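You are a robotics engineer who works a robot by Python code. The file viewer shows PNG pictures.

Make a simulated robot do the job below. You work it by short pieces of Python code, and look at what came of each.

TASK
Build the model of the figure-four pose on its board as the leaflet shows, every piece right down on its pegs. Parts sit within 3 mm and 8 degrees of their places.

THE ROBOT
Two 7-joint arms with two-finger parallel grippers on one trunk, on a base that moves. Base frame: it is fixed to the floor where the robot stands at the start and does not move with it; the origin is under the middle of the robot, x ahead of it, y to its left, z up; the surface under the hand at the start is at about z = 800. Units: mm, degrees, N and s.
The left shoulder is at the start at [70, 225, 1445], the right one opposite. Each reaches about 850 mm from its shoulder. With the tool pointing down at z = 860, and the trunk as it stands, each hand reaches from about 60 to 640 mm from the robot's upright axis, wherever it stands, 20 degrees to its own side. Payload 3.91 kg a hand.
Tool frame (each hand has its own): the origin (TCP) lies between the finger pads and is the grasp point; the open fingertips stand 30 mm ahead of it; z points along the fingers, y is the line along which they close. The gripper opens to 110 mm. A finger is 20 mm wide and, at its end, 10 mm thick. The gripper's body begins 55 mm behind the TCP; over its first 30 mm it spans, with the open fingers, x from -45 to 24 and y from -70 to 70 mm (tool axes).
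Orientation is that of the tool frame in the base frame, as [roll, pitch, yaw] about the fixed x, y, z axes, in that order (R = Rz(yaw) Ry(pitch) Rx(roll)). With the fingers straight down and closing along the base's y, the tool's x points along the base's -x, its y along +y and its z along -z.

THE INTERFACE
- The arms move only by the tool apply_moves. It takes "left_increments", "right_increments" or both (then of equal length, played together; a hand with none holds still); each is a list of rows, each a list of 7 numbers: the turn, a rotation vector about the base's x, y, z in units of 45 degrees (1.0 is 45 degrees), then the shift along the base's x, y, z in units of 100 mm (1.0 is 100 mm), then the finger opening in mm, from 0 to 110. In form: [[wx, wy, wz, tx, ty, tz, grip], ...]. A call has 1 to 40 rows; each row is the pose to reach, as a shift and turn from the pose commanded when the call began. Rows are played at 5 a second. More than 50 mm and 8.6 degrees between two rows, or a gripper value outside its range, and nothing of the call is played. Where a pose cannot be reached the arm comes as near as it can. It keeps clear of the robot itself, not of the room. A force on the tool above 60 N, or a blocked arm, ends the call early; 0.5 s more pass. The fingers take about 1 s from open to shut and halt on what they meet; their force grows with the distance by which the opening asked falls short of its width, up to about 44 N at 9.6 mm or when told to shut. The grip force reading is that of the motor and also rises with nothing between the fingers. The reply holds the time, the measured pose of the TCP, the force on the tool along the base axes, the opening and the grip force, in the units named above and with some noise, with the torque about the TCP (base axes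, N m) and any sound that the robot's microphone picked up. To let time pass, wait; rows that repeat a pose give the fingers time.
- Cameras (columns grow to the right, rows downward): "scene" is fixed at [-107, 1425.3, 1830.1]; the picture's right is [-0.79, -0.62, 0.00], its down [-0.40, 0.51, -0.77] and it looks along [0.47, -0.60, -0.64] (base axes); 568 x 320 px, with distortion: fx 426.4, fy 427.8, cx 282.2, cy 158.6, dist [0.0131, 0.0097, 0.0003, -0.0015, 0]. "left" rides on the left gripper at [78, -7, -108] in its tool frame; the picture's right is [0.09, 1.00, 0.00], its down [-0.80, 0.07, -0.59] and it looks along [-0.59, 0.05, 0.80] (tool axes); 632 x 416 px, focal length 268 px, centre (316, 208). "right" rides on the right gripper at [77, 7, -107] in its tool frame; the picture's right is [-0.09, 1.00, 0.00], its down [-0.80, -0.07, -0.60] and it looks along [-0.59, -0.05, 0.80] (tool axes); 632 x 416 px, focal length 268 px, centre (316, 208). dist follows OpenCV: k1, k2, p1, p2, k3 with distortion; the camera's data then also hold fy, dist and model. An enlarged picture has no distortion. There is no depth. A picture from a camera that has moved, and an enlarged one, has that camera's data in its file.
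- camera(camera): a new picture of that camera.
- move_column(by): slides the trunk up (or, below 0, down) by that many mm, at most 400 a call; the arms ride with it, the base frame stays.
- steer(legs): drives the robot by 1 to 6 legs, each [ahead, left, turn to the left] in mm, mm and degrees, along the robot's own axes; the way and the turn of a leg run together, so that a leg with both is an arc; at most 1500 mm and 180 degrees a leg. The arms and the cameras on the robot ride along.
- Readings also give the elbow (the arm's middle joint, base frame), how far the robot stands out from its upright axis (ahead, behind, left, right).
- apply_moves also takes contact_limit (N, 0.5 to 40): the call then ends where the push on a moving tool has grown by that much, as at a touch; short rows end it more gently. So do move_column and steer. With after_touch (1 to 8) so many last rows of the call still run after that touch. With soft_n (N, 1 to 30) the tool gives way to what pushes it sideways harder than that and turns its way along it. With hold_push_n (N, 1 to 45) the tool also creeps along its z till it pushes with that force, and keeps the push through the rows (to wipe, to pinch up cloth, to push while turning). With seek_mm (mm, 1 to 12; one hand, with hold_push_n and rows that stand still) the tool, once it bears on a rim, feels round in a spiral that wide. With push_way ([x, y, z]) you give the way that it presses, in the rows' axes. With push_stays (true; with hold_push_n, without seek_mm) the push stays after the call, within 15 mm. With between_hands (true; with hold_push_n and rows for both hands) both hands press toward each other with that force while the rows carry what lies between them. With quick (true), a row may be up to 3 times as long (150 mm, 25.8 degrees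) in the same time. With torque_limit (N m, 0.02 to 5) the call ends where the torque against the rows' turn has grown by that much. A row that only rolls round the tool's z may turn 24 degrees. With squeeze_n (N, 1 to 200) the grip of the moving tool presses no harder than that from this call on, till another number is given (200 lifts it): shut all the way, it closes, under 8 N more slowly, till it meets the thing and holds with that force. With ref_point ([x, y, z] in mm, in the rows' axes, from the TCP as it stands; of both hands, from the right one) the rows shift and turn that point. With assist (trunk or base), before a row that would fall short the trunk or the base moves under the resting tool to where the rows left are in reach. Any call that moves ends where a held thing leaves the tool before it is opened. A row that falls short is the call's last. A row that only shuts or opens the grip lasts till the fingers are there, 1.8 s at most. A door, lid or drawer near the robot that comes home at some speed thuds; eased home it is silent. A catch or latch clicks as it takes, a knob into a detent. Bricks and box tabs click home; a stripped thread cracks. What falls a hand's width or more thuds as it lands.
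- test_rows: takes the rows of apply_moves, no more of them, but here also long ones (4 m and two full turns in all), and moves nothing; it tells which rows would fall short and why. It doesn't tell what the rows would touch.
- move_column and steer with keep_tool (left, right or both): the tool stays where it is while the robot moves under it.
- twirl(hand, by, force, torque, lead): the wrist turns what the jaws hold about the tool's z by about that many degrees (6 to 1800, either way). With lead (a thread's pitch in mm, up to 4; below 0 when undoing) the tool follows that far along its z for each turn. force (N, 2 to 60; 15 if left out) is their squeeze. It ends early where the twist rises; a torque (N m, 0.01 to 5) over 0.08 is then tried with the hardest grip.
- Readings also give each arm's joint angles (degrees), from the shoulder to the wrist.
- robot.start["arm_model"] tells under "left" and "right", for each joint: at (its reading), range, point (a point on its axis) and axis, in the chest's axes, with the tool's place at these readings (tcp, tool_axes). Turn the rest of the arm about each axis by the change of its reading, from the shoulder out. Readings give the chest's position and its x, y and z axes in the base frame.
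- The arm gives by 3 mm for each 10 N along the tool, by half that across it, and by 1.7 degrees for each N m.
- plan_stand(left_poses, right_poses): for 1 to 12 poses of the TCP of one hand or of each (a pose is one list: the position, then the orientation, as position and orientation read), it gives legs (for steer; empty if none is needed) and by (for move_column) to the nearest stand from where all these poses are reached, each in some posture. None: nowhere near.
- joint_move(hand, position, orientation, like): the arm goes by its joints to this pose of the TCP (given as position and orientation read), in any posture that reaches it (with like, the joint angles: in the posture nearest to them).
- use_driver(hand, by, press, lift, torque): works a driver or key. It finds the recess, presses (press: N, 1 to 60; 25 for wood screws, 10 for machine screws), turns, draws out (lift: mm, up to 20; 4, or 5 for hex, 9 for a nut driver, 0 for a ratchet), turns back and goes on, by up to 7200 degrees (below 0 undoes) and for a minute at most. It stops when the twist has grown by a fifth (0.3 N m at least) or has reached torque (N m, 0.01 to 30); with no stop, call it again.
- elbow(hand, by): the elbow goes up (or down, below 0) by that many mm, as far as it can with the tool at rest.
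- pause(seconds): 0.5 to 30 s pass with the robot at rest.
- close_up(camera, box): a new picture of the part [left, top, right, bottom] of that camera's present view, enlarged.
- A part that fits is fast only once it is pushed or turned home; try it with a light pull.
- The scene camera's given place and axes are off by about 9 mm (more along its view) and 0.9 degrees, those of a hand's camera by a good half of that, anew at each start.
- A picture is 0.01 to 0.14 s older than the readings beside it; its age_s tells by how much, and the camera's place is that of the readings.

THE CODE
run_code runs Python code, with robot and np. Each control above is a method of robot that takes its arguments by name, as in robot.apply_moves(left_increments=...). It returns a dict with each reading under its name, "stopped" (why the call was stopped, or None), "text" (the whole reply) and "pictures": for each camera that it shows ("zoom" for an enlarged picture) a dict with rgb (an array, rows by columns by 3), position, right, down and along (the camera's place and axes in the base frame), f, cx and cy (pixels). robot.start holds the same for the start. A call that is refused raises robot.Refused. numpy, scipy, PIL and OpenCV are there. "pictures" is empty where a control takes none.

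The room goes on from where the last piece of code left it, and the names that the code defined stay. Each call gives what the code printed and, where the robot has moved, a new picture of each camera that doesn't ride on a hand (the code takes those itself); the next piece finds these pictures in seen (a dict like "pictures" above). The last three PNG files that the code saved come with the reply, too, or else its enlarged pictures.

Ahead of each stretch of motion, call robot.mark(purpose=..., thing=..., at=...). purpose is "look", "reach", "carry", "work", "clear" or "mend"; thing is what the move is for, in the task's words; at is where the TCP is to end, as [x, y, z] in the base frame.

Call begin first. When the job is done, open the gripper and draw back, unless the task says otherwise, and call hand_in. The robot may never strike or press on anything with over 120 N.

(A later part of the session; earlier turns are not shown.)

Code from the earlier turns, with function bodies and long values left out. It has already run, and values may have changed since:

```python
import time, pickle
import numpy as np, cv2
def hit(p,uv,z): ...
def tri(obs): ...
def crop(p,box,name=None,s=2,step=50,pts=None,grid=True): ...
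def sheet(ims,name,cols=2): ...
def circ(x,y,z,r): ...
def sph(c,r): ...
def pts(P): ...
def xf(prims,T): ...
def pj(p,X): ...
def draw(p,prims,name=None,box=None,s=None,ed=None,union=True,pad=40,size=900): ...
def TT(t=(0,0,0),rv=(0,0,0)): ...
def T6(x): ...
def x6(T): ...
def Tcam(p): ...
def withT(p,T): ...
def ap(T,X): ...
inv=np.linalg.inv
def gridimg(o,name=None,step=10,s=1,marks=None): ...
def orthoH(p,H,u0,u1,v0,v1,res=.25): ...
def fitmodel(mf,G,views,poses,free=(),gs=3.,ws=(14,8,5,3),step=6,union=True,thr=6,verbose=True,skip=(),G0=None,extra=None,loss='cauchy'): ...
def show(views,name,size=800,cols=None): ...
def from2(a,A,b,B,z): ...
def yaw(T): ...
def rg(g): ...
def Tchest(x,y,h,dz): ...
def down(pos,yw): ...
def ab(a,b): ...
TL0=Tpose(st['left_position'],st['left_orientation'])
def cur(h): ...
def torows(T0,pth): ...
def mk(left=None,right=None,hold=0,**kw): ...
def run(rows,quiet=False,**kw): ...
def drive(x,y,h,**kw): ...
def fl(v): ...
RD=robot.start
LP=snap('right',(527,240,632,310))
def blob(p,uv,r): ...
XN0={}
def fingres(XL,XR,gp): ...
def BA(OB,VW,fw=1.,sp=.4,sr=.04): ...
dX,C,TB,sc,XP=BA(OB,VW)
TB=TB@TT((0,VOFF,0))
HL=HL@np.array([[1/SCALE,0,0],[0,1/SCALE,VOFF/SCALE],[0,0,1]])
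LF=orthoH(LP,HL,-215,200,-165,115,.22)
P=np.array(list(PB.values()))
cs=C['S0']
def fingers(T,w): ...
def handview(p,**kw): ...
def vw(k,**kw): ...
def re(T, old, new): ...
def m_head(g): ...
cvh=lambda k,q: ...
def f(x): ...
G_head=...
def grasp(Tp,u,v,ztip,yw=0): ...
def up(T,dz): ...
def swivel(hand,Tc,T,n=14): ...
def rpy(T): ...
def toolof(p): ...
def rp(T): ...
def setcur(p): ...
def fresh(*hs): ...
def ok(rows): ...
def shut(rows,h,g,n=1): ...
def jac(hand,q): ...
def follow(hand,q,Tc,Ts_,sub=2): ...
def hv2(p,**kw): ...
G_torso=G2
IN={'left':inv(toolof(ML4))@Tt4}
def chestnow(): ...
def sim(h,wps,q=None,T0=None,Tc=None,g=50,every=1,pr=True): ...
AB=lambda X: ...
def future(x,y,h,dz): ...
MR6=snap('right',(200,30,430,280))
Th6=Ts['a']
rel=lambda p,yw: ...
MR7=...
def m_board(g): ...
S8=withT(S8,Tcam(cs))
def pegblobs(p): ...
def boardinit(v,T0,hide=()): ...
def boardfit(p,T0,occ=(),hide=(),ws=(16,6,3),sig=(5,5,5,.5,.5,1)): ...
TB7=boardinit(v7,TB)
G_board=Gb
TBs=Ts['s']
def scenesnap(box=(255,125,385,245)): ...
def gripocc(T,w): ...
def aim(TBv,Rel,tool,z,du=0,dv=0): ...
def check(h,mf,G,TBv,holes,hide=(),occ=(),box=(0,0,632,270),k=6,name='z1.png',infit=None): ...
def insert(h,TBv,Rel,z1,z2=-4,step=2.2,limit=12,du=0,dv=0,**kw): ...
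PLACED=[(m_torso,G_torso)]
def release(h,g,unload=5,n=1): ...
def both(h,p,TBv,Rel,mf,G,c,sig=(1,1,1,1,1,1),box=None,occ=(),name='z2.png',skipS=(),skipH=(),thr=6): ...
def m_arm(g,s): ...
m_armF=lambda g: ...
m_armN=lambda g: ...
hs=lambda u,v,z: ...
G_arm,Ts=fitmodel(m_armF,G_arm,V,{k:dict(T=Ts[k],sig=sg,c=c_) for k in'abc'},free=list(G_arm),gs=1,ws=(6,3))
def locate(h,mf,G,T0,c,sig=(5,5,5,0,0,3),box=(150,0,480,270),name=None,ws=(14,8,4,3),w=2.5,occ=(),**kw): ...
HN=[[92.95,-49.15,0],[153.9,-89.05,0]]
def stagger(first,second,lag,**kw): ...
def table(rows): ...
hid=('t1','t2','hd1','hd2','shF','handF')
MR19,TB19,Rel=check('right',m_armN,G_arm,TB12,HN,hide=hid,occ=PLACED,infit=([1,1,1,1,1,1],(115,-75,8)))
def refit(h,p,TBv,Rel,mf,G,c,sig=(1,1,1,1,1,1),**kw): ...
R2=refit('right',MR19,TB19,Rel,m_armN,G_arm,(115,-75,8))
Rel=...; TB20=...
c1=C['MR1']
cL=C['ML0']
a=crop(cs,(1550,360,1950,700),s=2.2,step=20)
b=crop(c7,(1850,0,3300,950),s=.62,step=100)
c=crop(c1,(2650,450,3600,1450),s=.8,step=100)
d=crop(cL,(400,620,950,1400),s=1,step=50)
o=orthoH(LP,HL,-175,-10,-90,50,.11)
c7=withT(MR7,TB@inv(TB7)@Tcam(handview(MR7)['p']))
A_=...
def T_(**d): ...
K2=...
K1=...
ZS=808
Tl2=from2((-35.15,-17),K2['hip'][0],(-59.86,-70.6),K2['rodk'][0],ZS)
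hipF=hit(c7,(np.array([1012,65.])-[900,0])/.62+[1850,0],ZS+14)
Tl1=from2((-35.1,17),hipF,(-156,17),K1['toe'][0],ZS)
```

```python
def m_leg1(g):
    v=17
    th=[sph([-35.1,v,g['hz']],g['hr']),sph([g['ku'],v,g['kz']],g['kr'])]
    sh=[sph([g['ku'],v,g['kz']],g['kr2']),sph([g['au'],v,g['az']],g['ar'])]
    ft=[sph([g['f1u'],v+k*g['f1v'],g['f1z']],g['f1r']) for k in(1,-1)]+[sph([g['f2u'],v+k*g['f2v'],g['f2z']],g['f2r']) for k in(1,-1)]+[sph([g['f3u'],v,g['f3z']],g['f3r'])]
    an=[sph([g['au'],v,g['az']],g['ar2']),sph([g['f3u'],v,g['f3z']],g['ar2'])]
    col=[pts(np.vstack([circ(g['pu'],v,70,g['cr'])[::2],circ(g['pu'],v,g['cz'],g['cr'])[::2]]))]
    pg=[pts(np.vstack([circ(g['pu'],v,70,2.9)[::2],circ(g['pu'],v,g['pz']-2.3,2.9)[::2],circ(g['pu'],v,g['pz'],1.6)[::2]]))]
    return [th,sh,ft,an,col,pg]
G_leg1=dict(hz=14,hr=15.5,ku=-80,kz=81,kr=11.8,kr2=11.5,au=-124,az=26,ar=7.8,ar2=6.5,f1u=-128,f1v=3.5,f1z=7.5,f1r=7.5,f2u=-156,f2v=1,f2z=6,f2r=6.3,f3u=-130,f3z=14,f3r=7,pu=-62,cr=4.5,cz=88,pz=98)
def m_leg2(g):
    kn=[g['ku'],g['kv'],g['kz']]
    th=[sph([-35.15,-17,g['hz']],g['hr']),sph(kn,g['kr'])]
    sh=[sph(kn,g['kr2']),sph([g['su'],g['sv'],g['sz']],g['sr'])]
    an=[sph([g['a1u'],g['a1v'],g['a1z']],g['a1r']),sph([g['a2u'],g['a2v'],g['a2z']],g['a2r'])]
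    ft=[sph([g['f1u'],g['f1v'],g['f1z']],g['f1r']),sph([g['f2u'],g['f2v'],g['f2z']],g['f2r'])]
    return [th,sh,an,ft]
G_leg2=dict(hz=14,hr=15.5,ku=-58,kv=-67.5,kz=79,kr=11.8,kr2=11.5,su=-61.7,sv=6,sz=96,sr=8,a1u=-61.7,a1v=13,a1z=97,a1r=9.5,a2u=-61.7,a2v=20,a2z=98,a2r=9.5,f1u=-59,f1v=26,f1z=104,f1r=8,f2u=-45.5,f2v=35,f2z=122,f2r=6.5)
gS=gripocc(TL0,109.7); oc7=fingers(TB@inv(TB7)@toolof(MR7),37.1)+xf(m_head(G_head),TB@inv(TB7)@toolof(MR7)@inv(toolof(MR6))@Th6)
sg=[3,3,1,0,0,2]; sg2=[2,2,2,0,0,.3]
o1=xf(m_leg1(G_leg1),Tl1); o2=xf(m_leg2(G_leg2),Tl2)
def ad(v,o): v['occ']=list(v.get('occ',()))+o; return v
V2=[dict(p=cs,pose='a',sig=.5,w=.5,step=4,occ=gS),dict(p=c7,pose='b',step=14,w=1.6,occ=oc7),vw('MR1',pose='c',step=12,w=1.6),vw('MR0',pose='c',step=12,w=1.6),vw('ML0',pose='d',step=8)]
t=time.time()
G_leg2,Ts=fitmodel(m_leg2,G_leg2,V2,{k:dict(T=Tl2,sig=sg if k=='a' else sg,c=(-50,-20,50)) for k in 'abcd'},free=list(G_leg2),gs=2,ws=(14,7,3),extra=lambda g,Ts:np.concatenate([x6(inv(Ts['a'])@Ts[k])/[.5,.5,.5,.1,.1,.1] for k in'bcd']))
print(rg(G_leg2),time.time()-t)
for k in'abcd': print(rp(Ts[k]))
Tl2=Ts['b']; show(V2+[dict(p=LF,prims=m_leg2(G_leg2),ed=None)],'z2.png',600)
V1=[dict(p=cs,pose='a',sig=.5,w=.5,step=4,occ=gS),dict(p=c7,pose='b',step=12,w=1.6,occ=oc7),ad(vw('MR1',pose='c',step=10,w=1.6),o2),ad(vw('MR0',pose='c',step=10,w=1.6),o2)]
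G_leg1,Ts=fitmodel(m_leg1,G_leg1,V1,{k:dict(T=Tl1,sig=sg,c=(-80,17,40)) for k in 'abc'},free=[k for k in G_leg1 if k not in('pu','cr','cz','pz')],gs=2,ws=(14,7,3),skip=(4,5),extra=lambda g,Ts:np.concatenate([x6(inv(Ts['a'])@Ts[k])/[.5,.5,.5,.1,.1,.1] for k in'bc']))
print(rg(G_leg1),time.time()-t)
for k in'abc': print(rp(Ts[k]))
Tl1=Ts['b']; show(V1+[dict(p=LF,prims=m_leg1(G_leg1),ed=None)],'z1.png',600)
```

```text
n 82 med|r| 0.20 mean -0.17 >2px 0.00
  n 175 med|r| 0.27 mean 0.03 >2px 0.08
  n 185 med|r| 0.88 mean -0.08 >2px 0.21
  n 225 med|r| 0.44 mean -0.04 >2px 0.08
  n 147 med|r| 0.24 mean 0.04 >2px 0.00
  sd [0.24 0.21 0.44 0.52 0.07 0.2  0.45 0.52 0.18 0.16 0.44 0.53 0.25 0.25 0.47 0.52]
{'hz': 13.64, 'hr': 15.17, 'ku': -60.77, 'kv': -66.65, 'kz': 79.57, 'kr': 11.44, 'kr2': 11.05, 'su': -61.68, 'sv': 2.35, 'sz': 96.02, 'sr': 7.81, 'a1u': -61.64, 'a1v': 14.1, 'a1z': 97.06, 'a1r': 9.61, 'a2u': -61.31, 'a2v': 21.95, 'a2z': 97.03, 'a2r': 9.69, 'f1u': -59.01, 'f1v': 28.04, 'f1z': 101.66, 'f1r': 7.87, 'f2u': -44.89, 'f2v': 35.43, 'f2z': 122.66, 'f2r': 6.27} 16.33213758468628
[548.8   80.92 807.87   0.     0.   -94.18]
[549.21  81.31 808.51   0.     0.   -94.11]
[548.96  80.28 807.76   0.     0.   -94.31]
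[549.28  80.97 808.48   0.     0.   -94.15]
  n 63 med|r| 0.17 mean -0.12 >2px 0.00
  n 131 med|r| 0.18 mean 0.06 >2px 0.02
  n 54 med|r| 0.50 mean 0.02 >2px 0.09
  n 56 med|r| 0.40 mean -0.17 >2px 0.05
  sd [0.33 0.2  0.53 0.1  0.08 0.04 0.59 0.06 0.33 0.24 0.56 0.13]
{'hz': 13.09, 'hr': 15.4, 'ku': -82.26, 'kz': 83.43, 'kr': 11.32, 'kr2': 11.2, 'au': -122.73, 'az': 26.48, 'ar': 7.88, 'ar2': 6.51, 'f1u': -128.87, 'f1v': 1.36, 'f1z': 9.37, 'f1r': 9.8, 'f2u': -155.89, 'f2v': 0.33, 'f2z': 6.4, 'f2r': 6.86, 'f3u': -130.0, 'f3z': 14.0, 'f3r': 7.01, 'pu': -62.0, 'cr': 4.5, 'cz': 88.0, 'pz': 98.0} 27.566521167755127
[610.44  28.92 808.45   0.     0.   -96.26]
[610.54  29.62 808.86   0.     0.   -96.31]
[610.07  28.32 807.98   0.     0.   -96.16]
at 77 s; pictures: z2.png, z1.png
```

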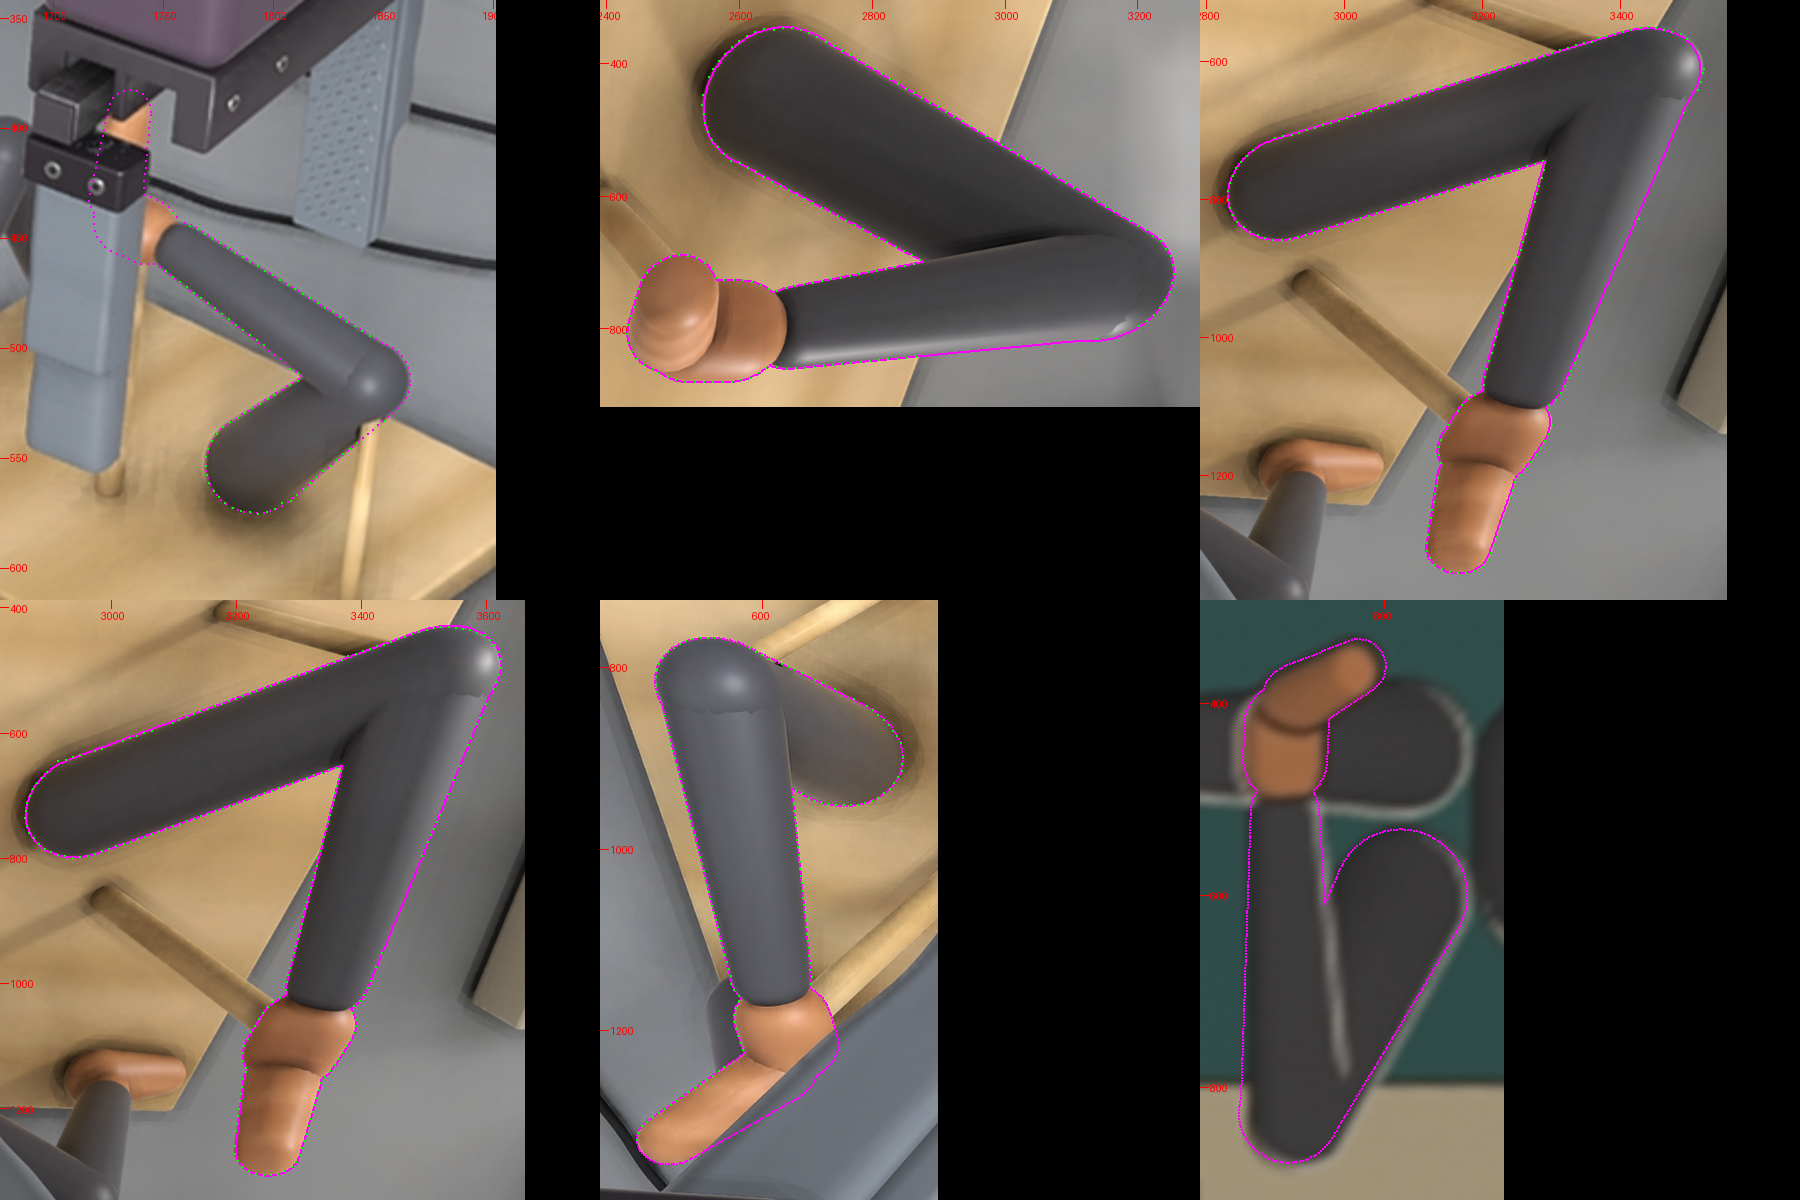

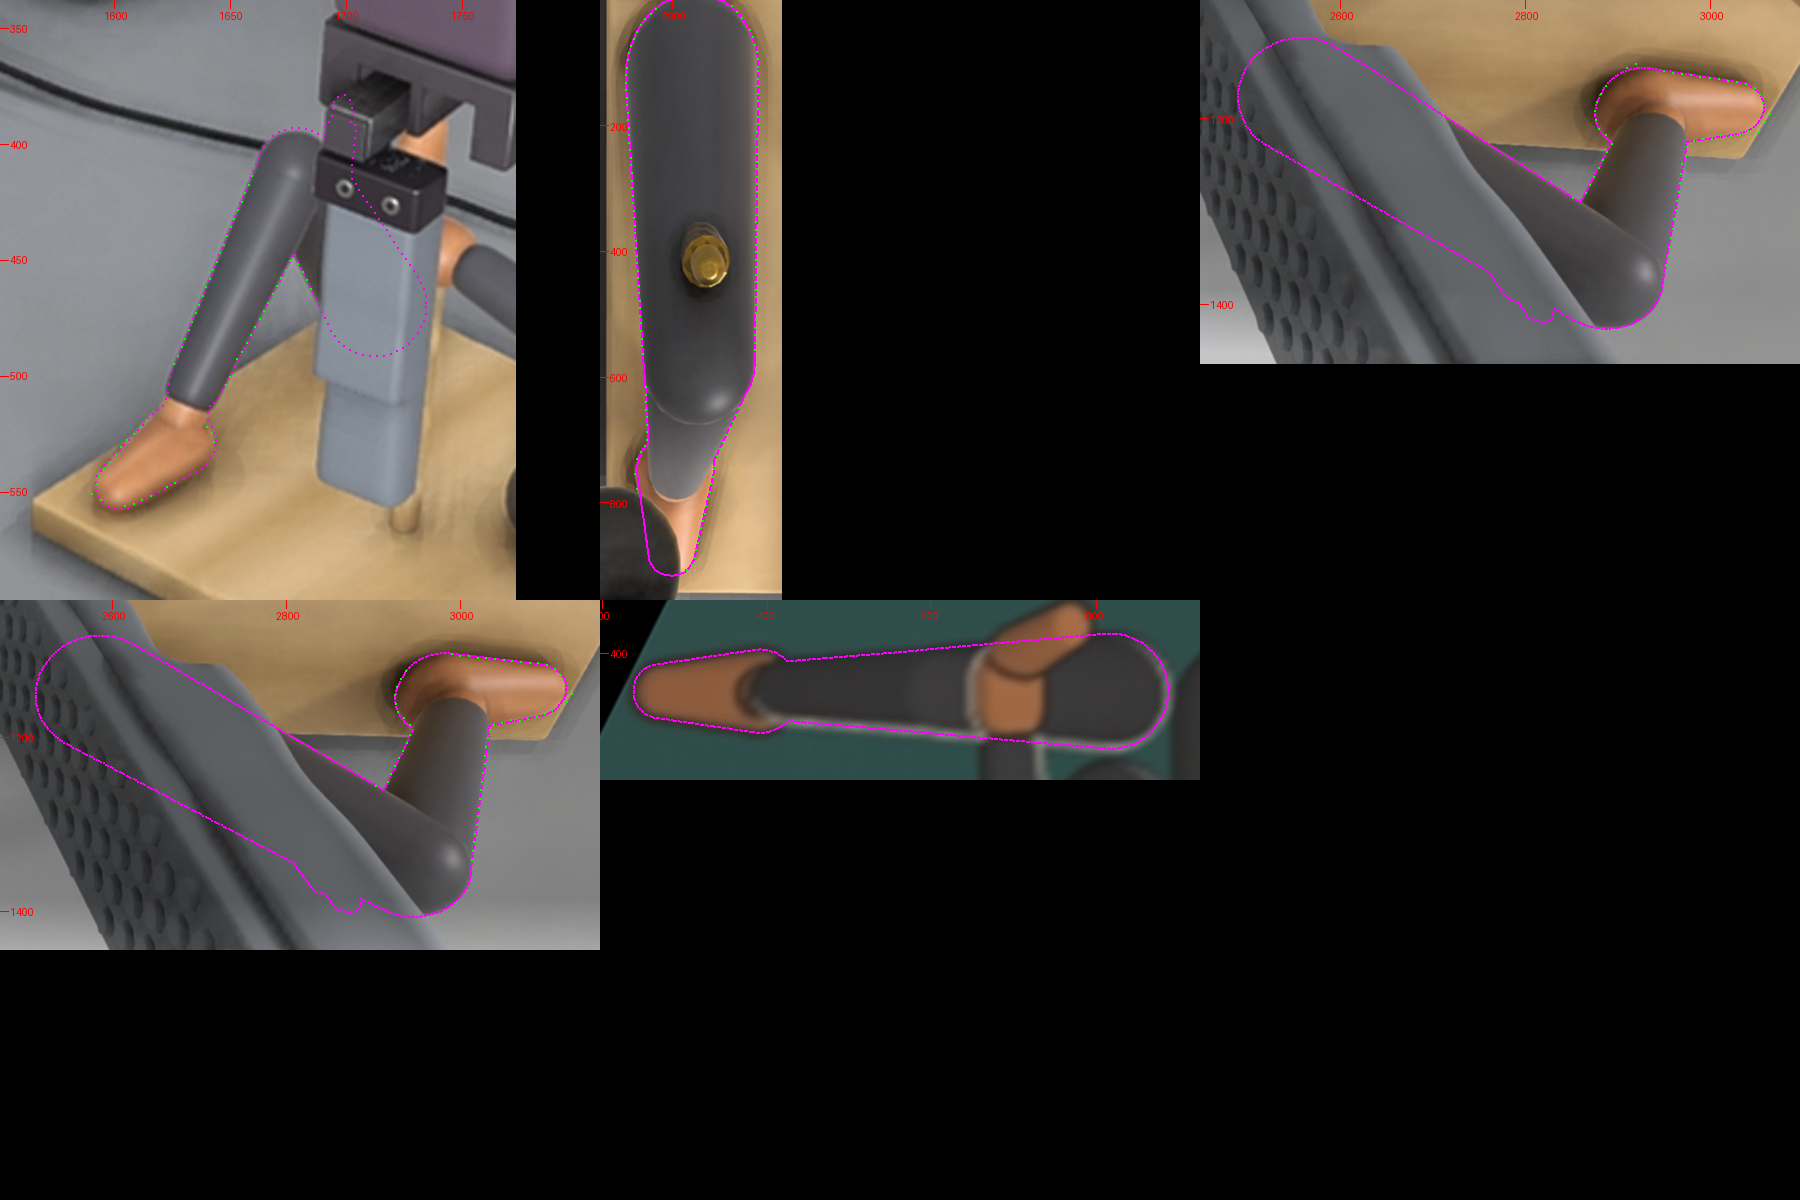

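```python
def regauge(G,T,deg):
    R=TT((-35.15,-17,0))@TT((0,0,0),(0,0,deg))@TT((35.15,17,0)); G=dict(G)
    for a in('k','s','a1','a2','f1','f2'):
        G[a+'u'],G[a+'v'],_=ap(R,[G[a+'u'],G[a+'v'],0])
    return G,T@inv(R)
G_leg2,Tl2=regauge(G_leg2,Tl2,1.6); print(rg(G_leg2),rp(Tl2))
Tl1w=TB7@inv(TB)@Tl1; Tl2w=TB7@inv(TB)@Tl2
G1=grasp(Tl1w,-80,17,62); P1=grasp(TB20,-80,17,62); G2_=grasp(Tl2w,-60.6,-24,77,-90); P2=grasp(TB20,-60.6,-24,77,-90)
for T in(G1,P1,G2_,P2): print(rp(T))
x,y,h=RD['robot x, y, heading']; Tb=TT((x,y,0),(0,0,h))
R0_=[up(cur('right'),70),Tb@down([370,-40,962],-92)]
q=sim('right',R0_,every=3)
for bb,hd in((-500,8.7),(-520,12)):
    TcL=Tchest(*ab(-170,bb),hd,0); print('stand',bb,hd)
    q1=sim('right',[down([640,210,975],-92),up(G1,62),G1],q=q,Tc=TcL,every=5); print()
    q1=sim('right',[up(G1,68),down([640,240,968],-92),up(P1,55),P1],q=q1,Tc=TcL,every=5); print()
    q1=sim('right',[up(P1,65),up(G2_,65),G2_],q=q1,Tc=TcL,every=5); print()
    q1=sim('right',[up(G2_,68),up(P2,55),P2],q=q1,Tc=TcL,every=5)
```

```text
{'hz': 13.64, 'hr': 15.17, 'ku': -59.38, 'kv': -67.34, 'kz': 79.57, 'kr': 11.44, 'kr2': 11.05, 'su': -62.21, 'sv': 1.6, 'sz': 96.02, 'sr': 7.81, 'a1u': -62.5, 'a1v': 13.35, 'a1z': 97.06, 'a1r': 9.61, 'a2u': -62.39, 'a2v': 21.2, 'a2z': 97.03, 'a2r': 9.69, 'f1u': -60.26, 'f1v': 27.36, 'f1z': 101.66, 'f1r': 7.87, 'f2u': -46.35, 'f2v': 35.14, 'f2z': 122.66, 'f2r': 6.27} [548.19  80.92 808.51   0.     0.   -95.71]
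[ 637.48  109.1   899.51 -179.99   -0.    -96.3 ]
[ 501.28  551.04  912.77 -179.75   -0.24  -81.08]
[ 531.59  145.42  914.14 -180.      0.01  174.29]
[ 463.71  525.57  927.67 -179.76    0.25 -171.08]
    1 [  5   5 -56  80 -30 -76  -5] el [ 301   16 1146]
    4 [ -2   2 -41  93 -39 -90 -10] el [ 265   23 1143]
    7 [ -4  -3 -21  96 -45 -95 -22] el [ 259   42 1144]
    8 [ -3  -3 -19  96 -45 -96 -23] el [ 260   45 1144]
stand -500 8.7
    1 [ -4  -3 -18  96 -46 -96 -24] el [ 239  208 1145]
    6 [  2  -5   9  94 -50 -98 -41] el [ 267  215 1147]
    11 [  8   2  29  83 -51 -93 -53] el [ 305  172 1151]
    14 [  7  10  20  74 -46 -80 -51] el [ 303  135 1155]

    1 [  7   9  21  75 -47 -82 -51] el [ 302  139 1154]
    6 [  8  -2  17  87 -51 -96 -45] el [ 302  200 1151]
    11 [  4  -5 -10  90 -46 -96 -28] el [ 275  220 1148]
    16 [ 11 -10 -38  76 -37 -92 -14] el [ 304  260 1161]
    19 [ 15  -8 -44  67 -34 -82 -13] el [ 323  256 1164]

    1 [ 15  -9 -43  68 -34 -84 -13] el [ 321  256 1164]
    6 [  3  -6 -31  91 -35 -97  -7] el [ 266  231 1149]
    11 [-10   0 -16 106 -27 -97   1] el [ 207  188 1146]
    16 [-17  -3   4 113 -19 -96   5] el [ 171  190 1152]
    21 [-16  -5  19 106 -12 -89   7] el [ 177  196 1151]
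    23 [-16  -4  18 102 -12 -86   8] el [ 178  191 1151]

    1 [-16  -4  18 103 -12 -87   8] el [ 178  192 1151]
    6 [-19  -1   1 115 -11 -96  21] el [ 161  179 1155]
    11 [ -7   4 -33 106  -8 -98  45] el [ 222  173 1145]
    16 [  4  -4 -47  84  -6 -89  53] el [ 269  223 1148]
    17 [  4  -4 -48  83  -6 -88  53] el [ 270  223 1148]
stand -520 12
    1 [ -4  -3 -18  97 -46 -96 -24] el [ 252  195 1145]
    6 [  0  -6   9  96 -49 -98 -40] el [ 270  202 1146]
    11 [  5   0  31  87 -50 -93 -53] el [ 304  168 1148]
    14 [  3   8  23  78 -46 -81 -50] el [ 301  129 1150]

    1 [  3   7  24  79 -47 -83 -50] el [ 301  133 1150]
    6 [  5  -3  19  90 -50 -97 -44] el [ 301  192 1148]
    11 [  2  -5 -10  91 -45 -96 -26] el [ 282  206 1147]
    16 [ 12 -10 -37  76 -36 -92 -12] el [ 317  250 1161]
    19 [ 15  -9 -43  66 -33 -82 -11] el [ 336  248 1165]

    1 [ 15  -9 -42  67 -33 -84 -11] el [ 334  248 1165]
    6 [  3  -6 -31  91 -34 -97  -5] el [ 279  218 1149]
    11 [-11   0 -16 107 -26 -97   4] el [ 218  168 1146]
    16 [-20  -3   4 115 -18 -95   7] el [ 174  168 1156]
    21 [-19  -6  19 108 -11 -89   9] el [ 175  181 1155]
    23 [-19  -5  18 104 -11 -85   9] el [ 177  176 1155]

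    1 [-19  -6  19 105 -11 -86   9] el [ 176  177 1155]
    6 [-22  -1   0 117 -10 -95  23] el [ 165  157 1159]
    11 [ -7   4 -34 106  -7 -98  48] el [ 238  157 1145]
    16 [  4  -4 -47  83  -5 -89  55] el [ 284  214 1148]
    17 [  4  -4 -47  82  -5 -88  55] el [ 285  214 1149]
at 77 s; pictures: none, as the robot has not moved
```

```python
def chain(h,Ts_,g=40):
    rows={h+'_increments':torows(cur(h),[(T,g) for T in Ts_])}; print(len(Ts_),robot.test_rows(**rows)['text'])
fresh()
for aa,bb,hd in((-170,-500,8.7),(-200,-480,8.7),(-200,-470,5)):
    F=future(*ab(aa,bb),hd,0)
    W=[down([640,210,975],-92),up(G1,62),G1,up(G1,68),down([640,240,968],-92),up(P1,55),P1,up(P1,65),up(G2_,65),G2_,up(G2_,68),up(P2,55),P2,up(P2,70)]
    print(aa,bb,hd); chain('right',R0_+[F@T for T in W])
```

```text
-170 -500 8.7
16 every row is in reach
-200 -480 8.7
16 every row is in reach
-200 -470 5
16 every row is in reach
at 77 s; pictures: scene
```

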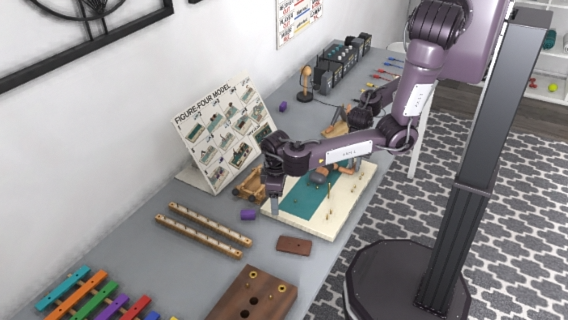

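```python
robot.mark(purpose='clear',thing='near arm',at=fl(R0_[1][:3,3]))
release('right',32,unload=.5); PLACED.append((m_armN,G_arm)); fresh()
rows=mk(right=[(R0_[0],32),(R0_[1],38)],left=[(down([445,735,950],-165),80)])
if ok(rows):
    run(rows)
    robot.mark(purpose='reach',thing='bent leg',at=fl(G1[:3,3]))
    drive(*ab(-190,-490),8.7,keep_tool='left'); fresh()
    rows=mk(right=[(down([640,210,978],-92),38),(up(G1,66),38)]); table(rows); ok(rows)
```

```text
8 rows: every row is in reach
t 80.7 stopped: None | base [163.5, 234.1, 8.3] trunk [-939.0, 1.0]
  left [445.4, 733.6, 947.2] [179.8, 0.0, -164.9] F [-0.6, 0.1, 0.2] M [0.03, 0.0, 0.01] w 79.4 0.0 q [  4   2  52  87 -71 -92  26] el [ 226  498 1146]
  right [533.3, 249.1, 962.2] [179.8, 0.5, -83.8] F [0.0, 0.9, 0.0] M [0.04, -0.02, 0.01] w 37.7 0.0 q [ -4  -2 -20  97 -45 -95 -24] el [ 257   41 1143]
  >> ["left joints allow a turn about the tool's z of: [200.0, -270.0]", "right joints allow a turn about the tool's z of: [290.0, -80.0]"]
leg [-20.820185799165905, 177.75323599804375, 0.3999999999999986]
t 84.9 stopped: None | base [115.5, 406.8, 8.7] trunk [-939.0, 1.0]
  left [445.8, 735.8, 946.9] [-179.7, 0.2, -164.7] F [-0.2, 0.2, 0.9] M [0.01, 0.02, -0.01] w 79.4 0.1 q [ -7  -5  23 100 -62 -92  45] el [ 136  620 1143]
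  right [486.0, 426.4, 962.1] [179.8, 0.3, -83.1] F [-1.0, -0.5, 0.5] M [0.03, 0.01, 0.01] w 37.7 0.1 q [ -4  -2 -20  97 -44 -95 -24] el [ 209  216 1146]
1 [[491, 420, 964]]
2 [[505, 400, 965]]
3 [[526, 370, 967]]
4 [[548, 339, 969]]
5 [[571, 308, 971]]
6 [[593, 277, 973]]
7 [[615, 245, 976]]
8 [[634, 213, 977]]
9 [[639, 177, 974]]
10 [[638, 140, 969]]
11 [[638, 117, 966]]
12 [[637, 109, 966]]
12 rows: every row is in reach
at 85 s; pictures: scene
```

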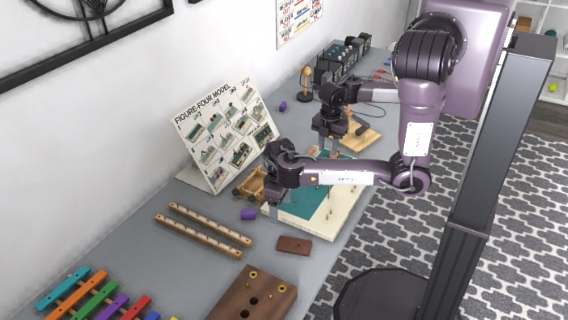

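```python
run(rows)
o2=xf(m_leg2(G_leg2),Tl2w)
MR21,Tl1a=locate('right',m_leg1,G_leg1,Tl1w,(-70,17,50),box=(170,0,632,270),name='z1.png',skip=(4,5),sig=(4,4,3,0,0,1))
v=handview(MR21,pose='a',step=12,w=2)
_,Ts=fitmodel(m_leg2,G_leg2,[v],dict(a=dict(T=Tl1a@inv(Tl1w)@Tl2w,sig=[3,3,3,0,0,1],c=(-50,-20,50))),ws=(8,4,3)); Tl2a=Ts['a']
print(rp(Tl1a),rp(Tl2a)); print(ap(Tl1a,(-80,17,60))-ap(Tl1w,(-80,17,60)),ap(Tl2a,(-50,0,60))-ap(Tl2w,(-50,0,60)))
draw(v['p'],xf(m_leg1(G_leg1),Tl1a)+xf(m_leg2(G_leg2),Tl2a),'z1.png',box=(0,0,2772,1620),s=.6,union=False)
```

```text
t 88.3 stopped: None | base [115.6, 406.6, 8.7] trunk [-939.0, 1.0]
  left [444.8, 735.4, 949.2] [-179.8, 0.3, -164.8] F [-0.3, -0.4, 0.5] M [-0.03, 0.01, -0.01] w 79.4 0.0 q [ -7  -5  23 100 -62 -92  44] el [ 134  617 1143]
  right [636.8, 109.0, 963.0] [179.8, -0.1, -96.2] F [-0.4, -0.2, 0.1] M [-0.01, -0.01, 0.04] w 37.7 0.0 q [ 12   4  30  80 -49 -93 -56] el [ 299  178 1154]
  >> ["right joints allow a turn about the tool's z of: [340.0, -150.0]"]
  n 170 med|r| 0.30 mean 0.02 >2px 0.14
  sd [0.04 0.01 0.16 0.03]
right moved [-1.37 -0.9   1.24] rpy [  0.01  -0.   -96.31] tool in part [-80.72  17.94 155.4  179.83   0.05   0.12]
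  n 227 med|r| 0.47 mean 0.09 >2px 0.04
  sd [0.05 0.07 0.09 0.03]
[610.45  30.54 808.75   0.01  -0.   -96.31] [548.48  81.69 808.83   0.01  -0.   -95.79]
[-1.36 -0.9   1.24] [-0.91 -1.05  1.68]
at 88 s; pictures: scene, z1.png
```

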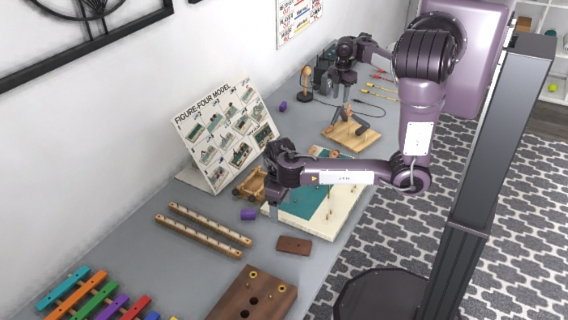

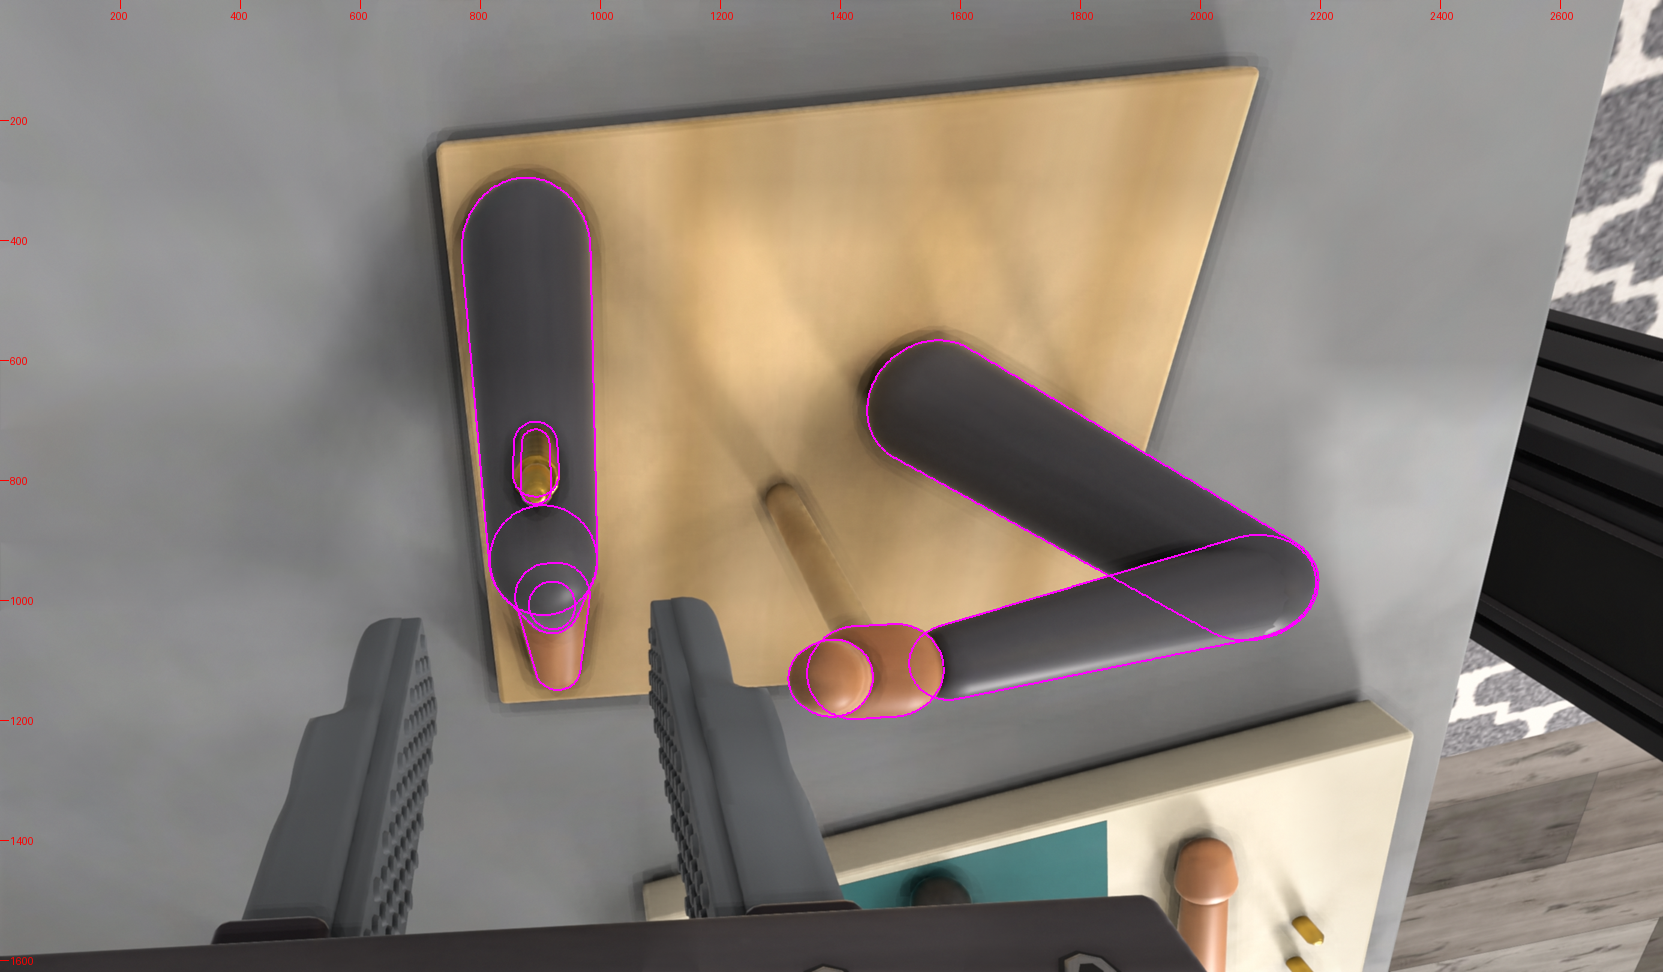

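```python
S21=scenesnap((305,85,400,160))
def m_both(g):
    a=xf(m_leg1({k[2:]:v for k,v in g.items() if k[:2]=='1_'}),TT((g['dx'],g['dy'],0),(0,0,g['dw'])))
    return a+m_leg2({k[2:]:v for k,v in g.items() if k[:2]=='2_'})
D=inv(Tl2a)@Tl1a
gb={**{'1_'+k:v for k,v in G_leg1.items()},**{'2_'+k:v for k,v in G_leg2.items()},'dx':D[0,3],'dy':D[1,3],'dw':yaw(D)}
Tsc=Tl2.copy()
V=[dict(p=S21,pose='s',sig=.5,w=.6,step=4,occ=gripocc(Tl2@inv(Tl2a)@toolof(MR21),38)),handview(MR21,pose='a',step=12,w=1.5),dict(p=c7,pose='b',step=14,w=1.5,occ=oc7),vw('MR1',pose='c',step=14,w=1.5),vw('ML0',pose='d',step=8,skip=(0,1,2,3,4,5))]
sg=[3,3,3,.15,.15,1]; c_=(-60,20,50); t=time.time()
gb,Ts=fitmodel(m_both,gb,V,dict(s=dict(T=Tsc,sig=[.7,.7,.7,0,0,.1],c=c_),a=dict(T=Tl2a,sig=sg,c=c_),b=dict(T=Tl2,sig=sg,c=c_),c=dict(T=Tl2,sig=sg,c=c_),d=dict(T=Tl2,sig=sg,c=c_)),free=[k for k in gb if k not in('1_f3u','1_f3z','1_f3r','1_hz')],gs=1,ws=(5,3))
G_leg1={k[2:]:v for k,v in gb.items() if k[:2]=='1_'}; G_leg2={k[2:]:v for k,v in gb.items() if k[:2]=='2_'}
print(rg(G_leg1),rg(G_leg2),gb['dx'],gb['dy'],gb['dw'],time.time()-t)
for k in'sabcd': print(k,rp(Ts[k]))
D=TT((gb['dx'],gb['dy'],0),(0,0,gb['dw'])); Tl2a=Ts['a']; Tl1a=Tl2a@D; Tl2s=Ts['s']
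show(V[:2],'z1.png',1000)
c=pj(V[1]['p'],ap(Tl1a,(-62,17,85))); a=draw(V[1]['p'],V[1]['prims'][4:6],box=(c[0]-90,c[1]-90,c[0]+90,c[1]+90),s=4,union=False)
c=pj(S21,ap(Tl2s@D,(-62,17,85))); b=draw(S21,V[0]['prims'][4:6],box=(c[0]-30,c[1]-30,c[0]+30,c[1]+30),s=12,union=False); sheet([a,b],'z2.png')
```

```text
n 213 med|r| 0.17 mean -0.11 >2px 0.00
  n 371 med|r| 0.28 mean 0.09 >2px 0.03
  n 286 med|r| 0.20 mean -0.05 >2px 0.01
  n 199 med|r| 0.27 mean 0.06 >2px 0.06
  n 118 med|r| 0.12 mean -0.02 >2px 0.00
  sd [0.49 0.32 0.4  0.09 0.12 0.11 0.28 0.02 0.07 0.12 0.1  0.13 0.31 0.03 0.06 0.11 0.23 0.12 0.32 0.05 0.08 0.12 0.38 0.33 0.54 0.09 0.08 0.16]
{'hz': 13.09, 'hr': 15.31, 'ku': -82.65, 'kz': 82.57, 'kr': 11.32, 'kr2': 11.11, 'au': -122.52, 'az': 26.42, 'ar': 7.99, 'ar2': 6.81, 'f1u': -129.27, 'f1v': 2.53, 'f1z': 8.64, 'f1r': 8.91, 'f2u': -156.1, 'f2v': -0.5, 'f2z': 4.7, 'f2r': 7.01, 'f3u': -130.0, 'f3z': 14.0, 'f3r': 7.01, 'pu': -62.64, 'cr': 4.2, 'cz': 88.0, 'pz': 96.58} {'hz': 12.8, 'hr': 15.16, 'ku': -59.36, 'kv': -67.51, 'kz': 78.82, 'kr': 11.43, 'kr2': 11.12, 'su': -62.31, 'sv': 1.11, 'sz': 95.25, 'sr': 7.82, 'a1u': -62.68, 'a1v': 13.19, 'a1z': 96.35, 'a1r': 9.64, 'a2u': -62.52, 'a2v': 21.07, 'a2z': 96.56, 'a2r': 9.62, 'f1u': -60.28, 'f1v': 27.26, 'f1z': 101.35, 'f1r': 7.88, 'f2u': -46.72, 'f2v': 34.95, 'f2z': 121.81, 'f2r': 6.36} 44.432813291592396 66.94746606084502 -0.454786900296681 33.69466590881348
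s [547.82  80.92 808.84   0.     0.   -95.81]
a [548.43  81.64 809.5    0.11   0.09 -96.02]
b [548.6   80.56 809.82   0.14   0.01 -95.92]
c [547.33  79.55 809.19  -0.     0.11 -96.19]
d [547.83  81.01 809.81  -0.01  -0.01 -95.81]
at 88 s; pictures: z1.png, z2.png
```

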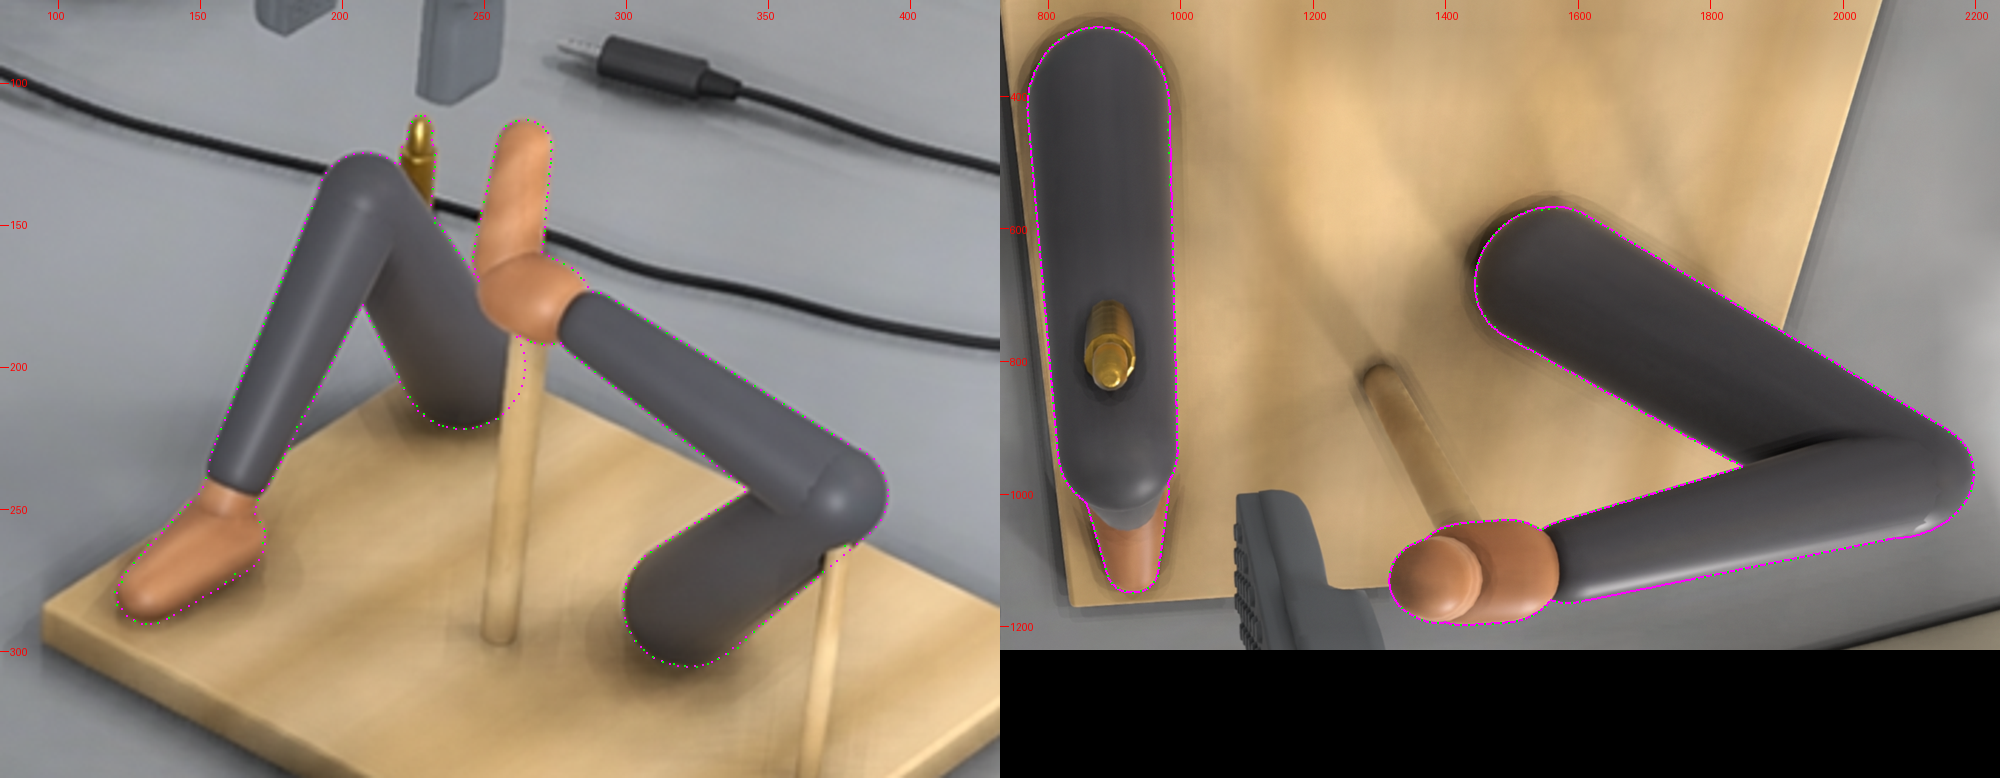

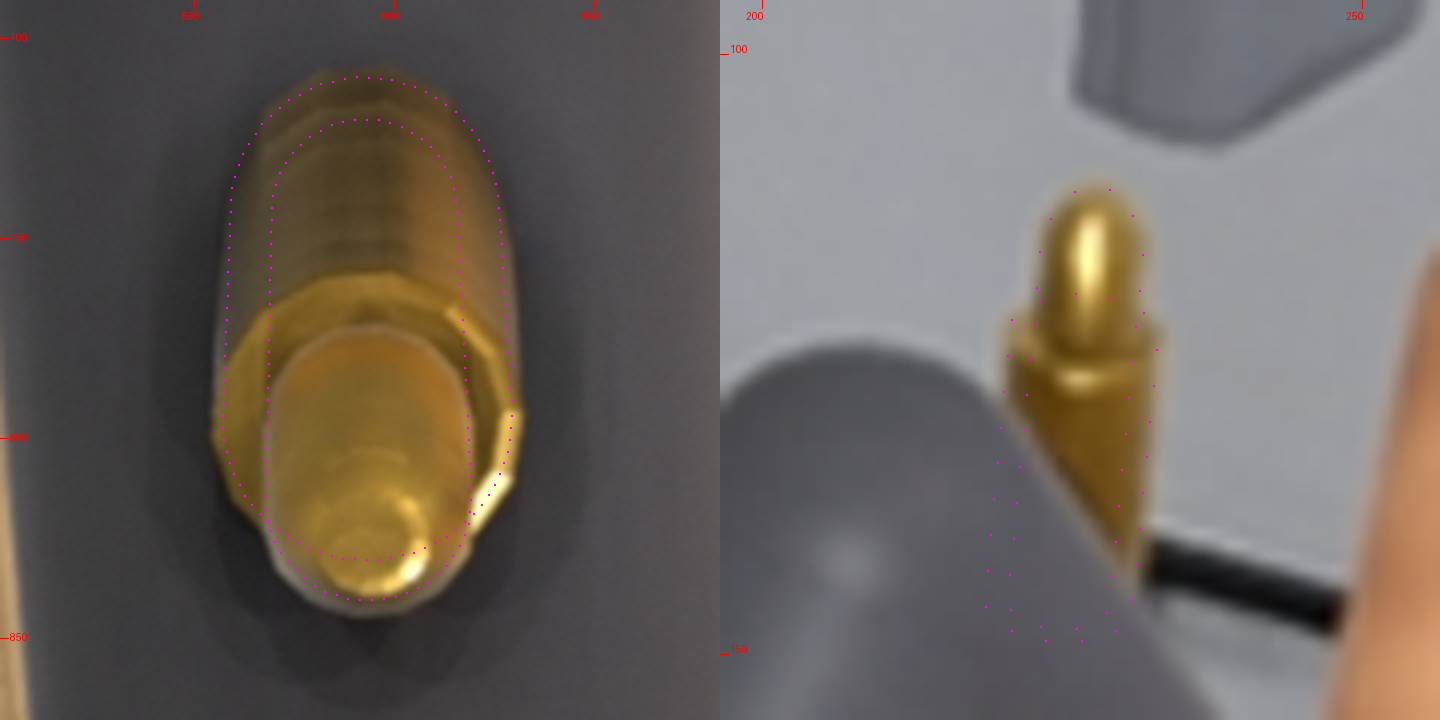

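```python
fresh(); G1=grasp(Tl1a,-79,17,61)
rows=shut(mk(right=[(up(G1,30),36),(G1,36)],vmax=20,hold=1),'right',12)
if ok(rows): run(rows)
MR22,Tl1b=locate('right',m_leg1,G_leg1,Tl1a,(-60,17,50),box=(210,0,632,270),name='z1.png',sig=(4,4,3,1.5,1.5,1.5),w=3)
```

```text
7 rows: every row is in reach
t 90.4 stopped: None | base [115.6, 406.6, 8.7] trunk [-939.0, 1.0]
  left [444.8, 735.3, 949.2] [-179.8, 0.3, -164.8] F [0.5, 0.2, -0.3] M [-0.01, -0.01, -0.01] w 79.4 0.1 q [ -7  -5  23 100 -62 -92  44] el [ 134  617 1143]
  right [633.8, 106.0, 900.5] [-179.9, 0.2, -96.8] F [-0.6, 0.3, 0.5] M [0.0, 0.02, -0.01] w 22.3 43.9 q [ 10  11  20  69 -43 -79 -54] el [ 296  143 1158]
  >> ["right joints allow a turn about the tool's z of: [360.0, -180.0]"]
  n 162 med|r| 0.55 mean -0.11 >2px 0.20
  sd [0.05 0.02 0.07 0.07 0.06 0.09]
right moved [-0.32  1.03  1.67] rpy [  1.82   0.81 -97.48] tool in part [-79.71  17.47  89.36 178.38  -0.45   0.61]
at 90 s; pictures: scene, z1.png
```

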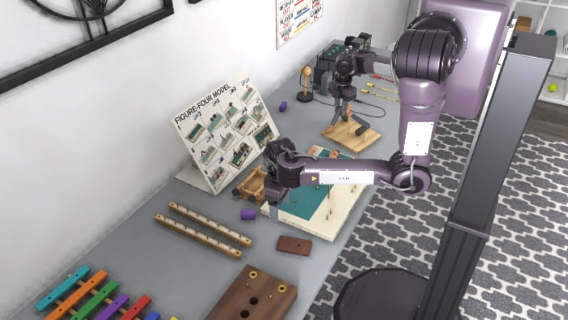

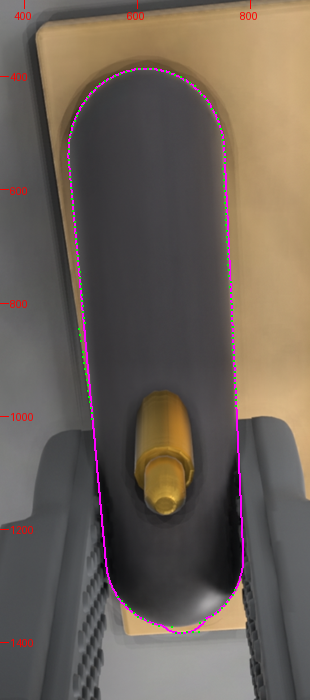

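```python
src=open('mod.py').read().replace("def pv(v,g,Ts): return xf(mf(g),v.get('pre',np.eye(4))@Ts[v['pose']])","def pv(v,g,Ts):\n        pr=mf(g); return xf([pr[i] for i in v['only']] if 'only' in v else pr,v.get('pre',np.eye(4))@Ts[v['pose']])")
exec(src[src.index('def fitmodel'):src.index('def show')])
S22=scenesnap((305,85,400,160))
v=handview(MR22,pose='a',step=12,w=3); vs=dict(p=S22,pose='b',sig=.5,w=.6,step=4,occ=gripocc(Tl2s@inv(Tl2a)@toolof(MR22),22))
_,Ts=fitmodel(m_leg2,G_leg2,[v,vs],dict(a=dict(T=Tl2a,sig=[3,3,3,.1,.1,1],c=(-50,-20,50)),b=dict(T=Tl2s,sig=[1,1,.01,0,0,.3],c=(-50,-20,50))),ws=(10,5,3)); Tl2b=Ts['a']; print(rp(Tl2b),'stand moved',rp(inv(Tl2s)@Ts['b'])); Tl2s2=Ts['b']
oc=gripocc(Tl2s2@inv(Tl2b)@toolof(MR22),22)+xf(m_leg2(G_leg2),Tl2s2)
V=[handview(MR22,pose='a',step=10,w=2,pre=Tl2b,only=(0,1)),handview(MR22,pose='a',step=6,w=2,pre=Tl2b,only=(4,5),sig=2),dict(p=S22,pose='a',pre=Tl2s2,sig=.4,w=.6,step=3,occ=oc)]
_,Ts=fitmodel(m_leg1,G_leg1,V,dict(a=dict(T=D,sig=[2,2,2,1,1,1],c=(-70,17,50))),ws=(8,4,3)); print('leg moved on stand',rp(inv(D)@Ts['a']),[(ap(inv(D)@Ts['a'],q)-q).round(2) for q in np.array([[-35.1,17,0],[-129.5,17,0]])])
IN['right']=inv(toolof(MR22))@Tl2b@Ts['a']; print('tool in leg',rp(inv(IN['right']))); show(V,'z1.png',700)
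```

```text
n 263 med|r| 0.55 mean 0.03 >2px 0.07
  n 105 med|r| 0.18 mean -0.14 >2px 0.00
  sd [0.04 0.04 0.05 0.04 0.03 0.05 0.07 0.08 0.01 0.15]
[549.38  83.11 810.2    0.06   0.26 -96.22] stand moved [-0.14 -0.02 -0.    0.    0.    0.17]
  n 159 med|r| 0.47 mean -0.10 >2px 0.13
  n 71 med|r| 1.36 mean 1.08 >2px 0.31
  n 80 med|r| 0.15 mean -0.05 >2px 0.00
  sd [0.04 0.02 0.08 0.04 0.06 0.05]
leg moved on stand [-0.21 -0.2   0.29  1.    0.42  0.23] [array([-0.28, -0.34,  0.85]), array([-0.27, -0.71,  1.53])]
tool in leg [-79.58  17.28  89.39 179.16  -0.34  -0.43]
at 90 s; pictures: z1.png
```

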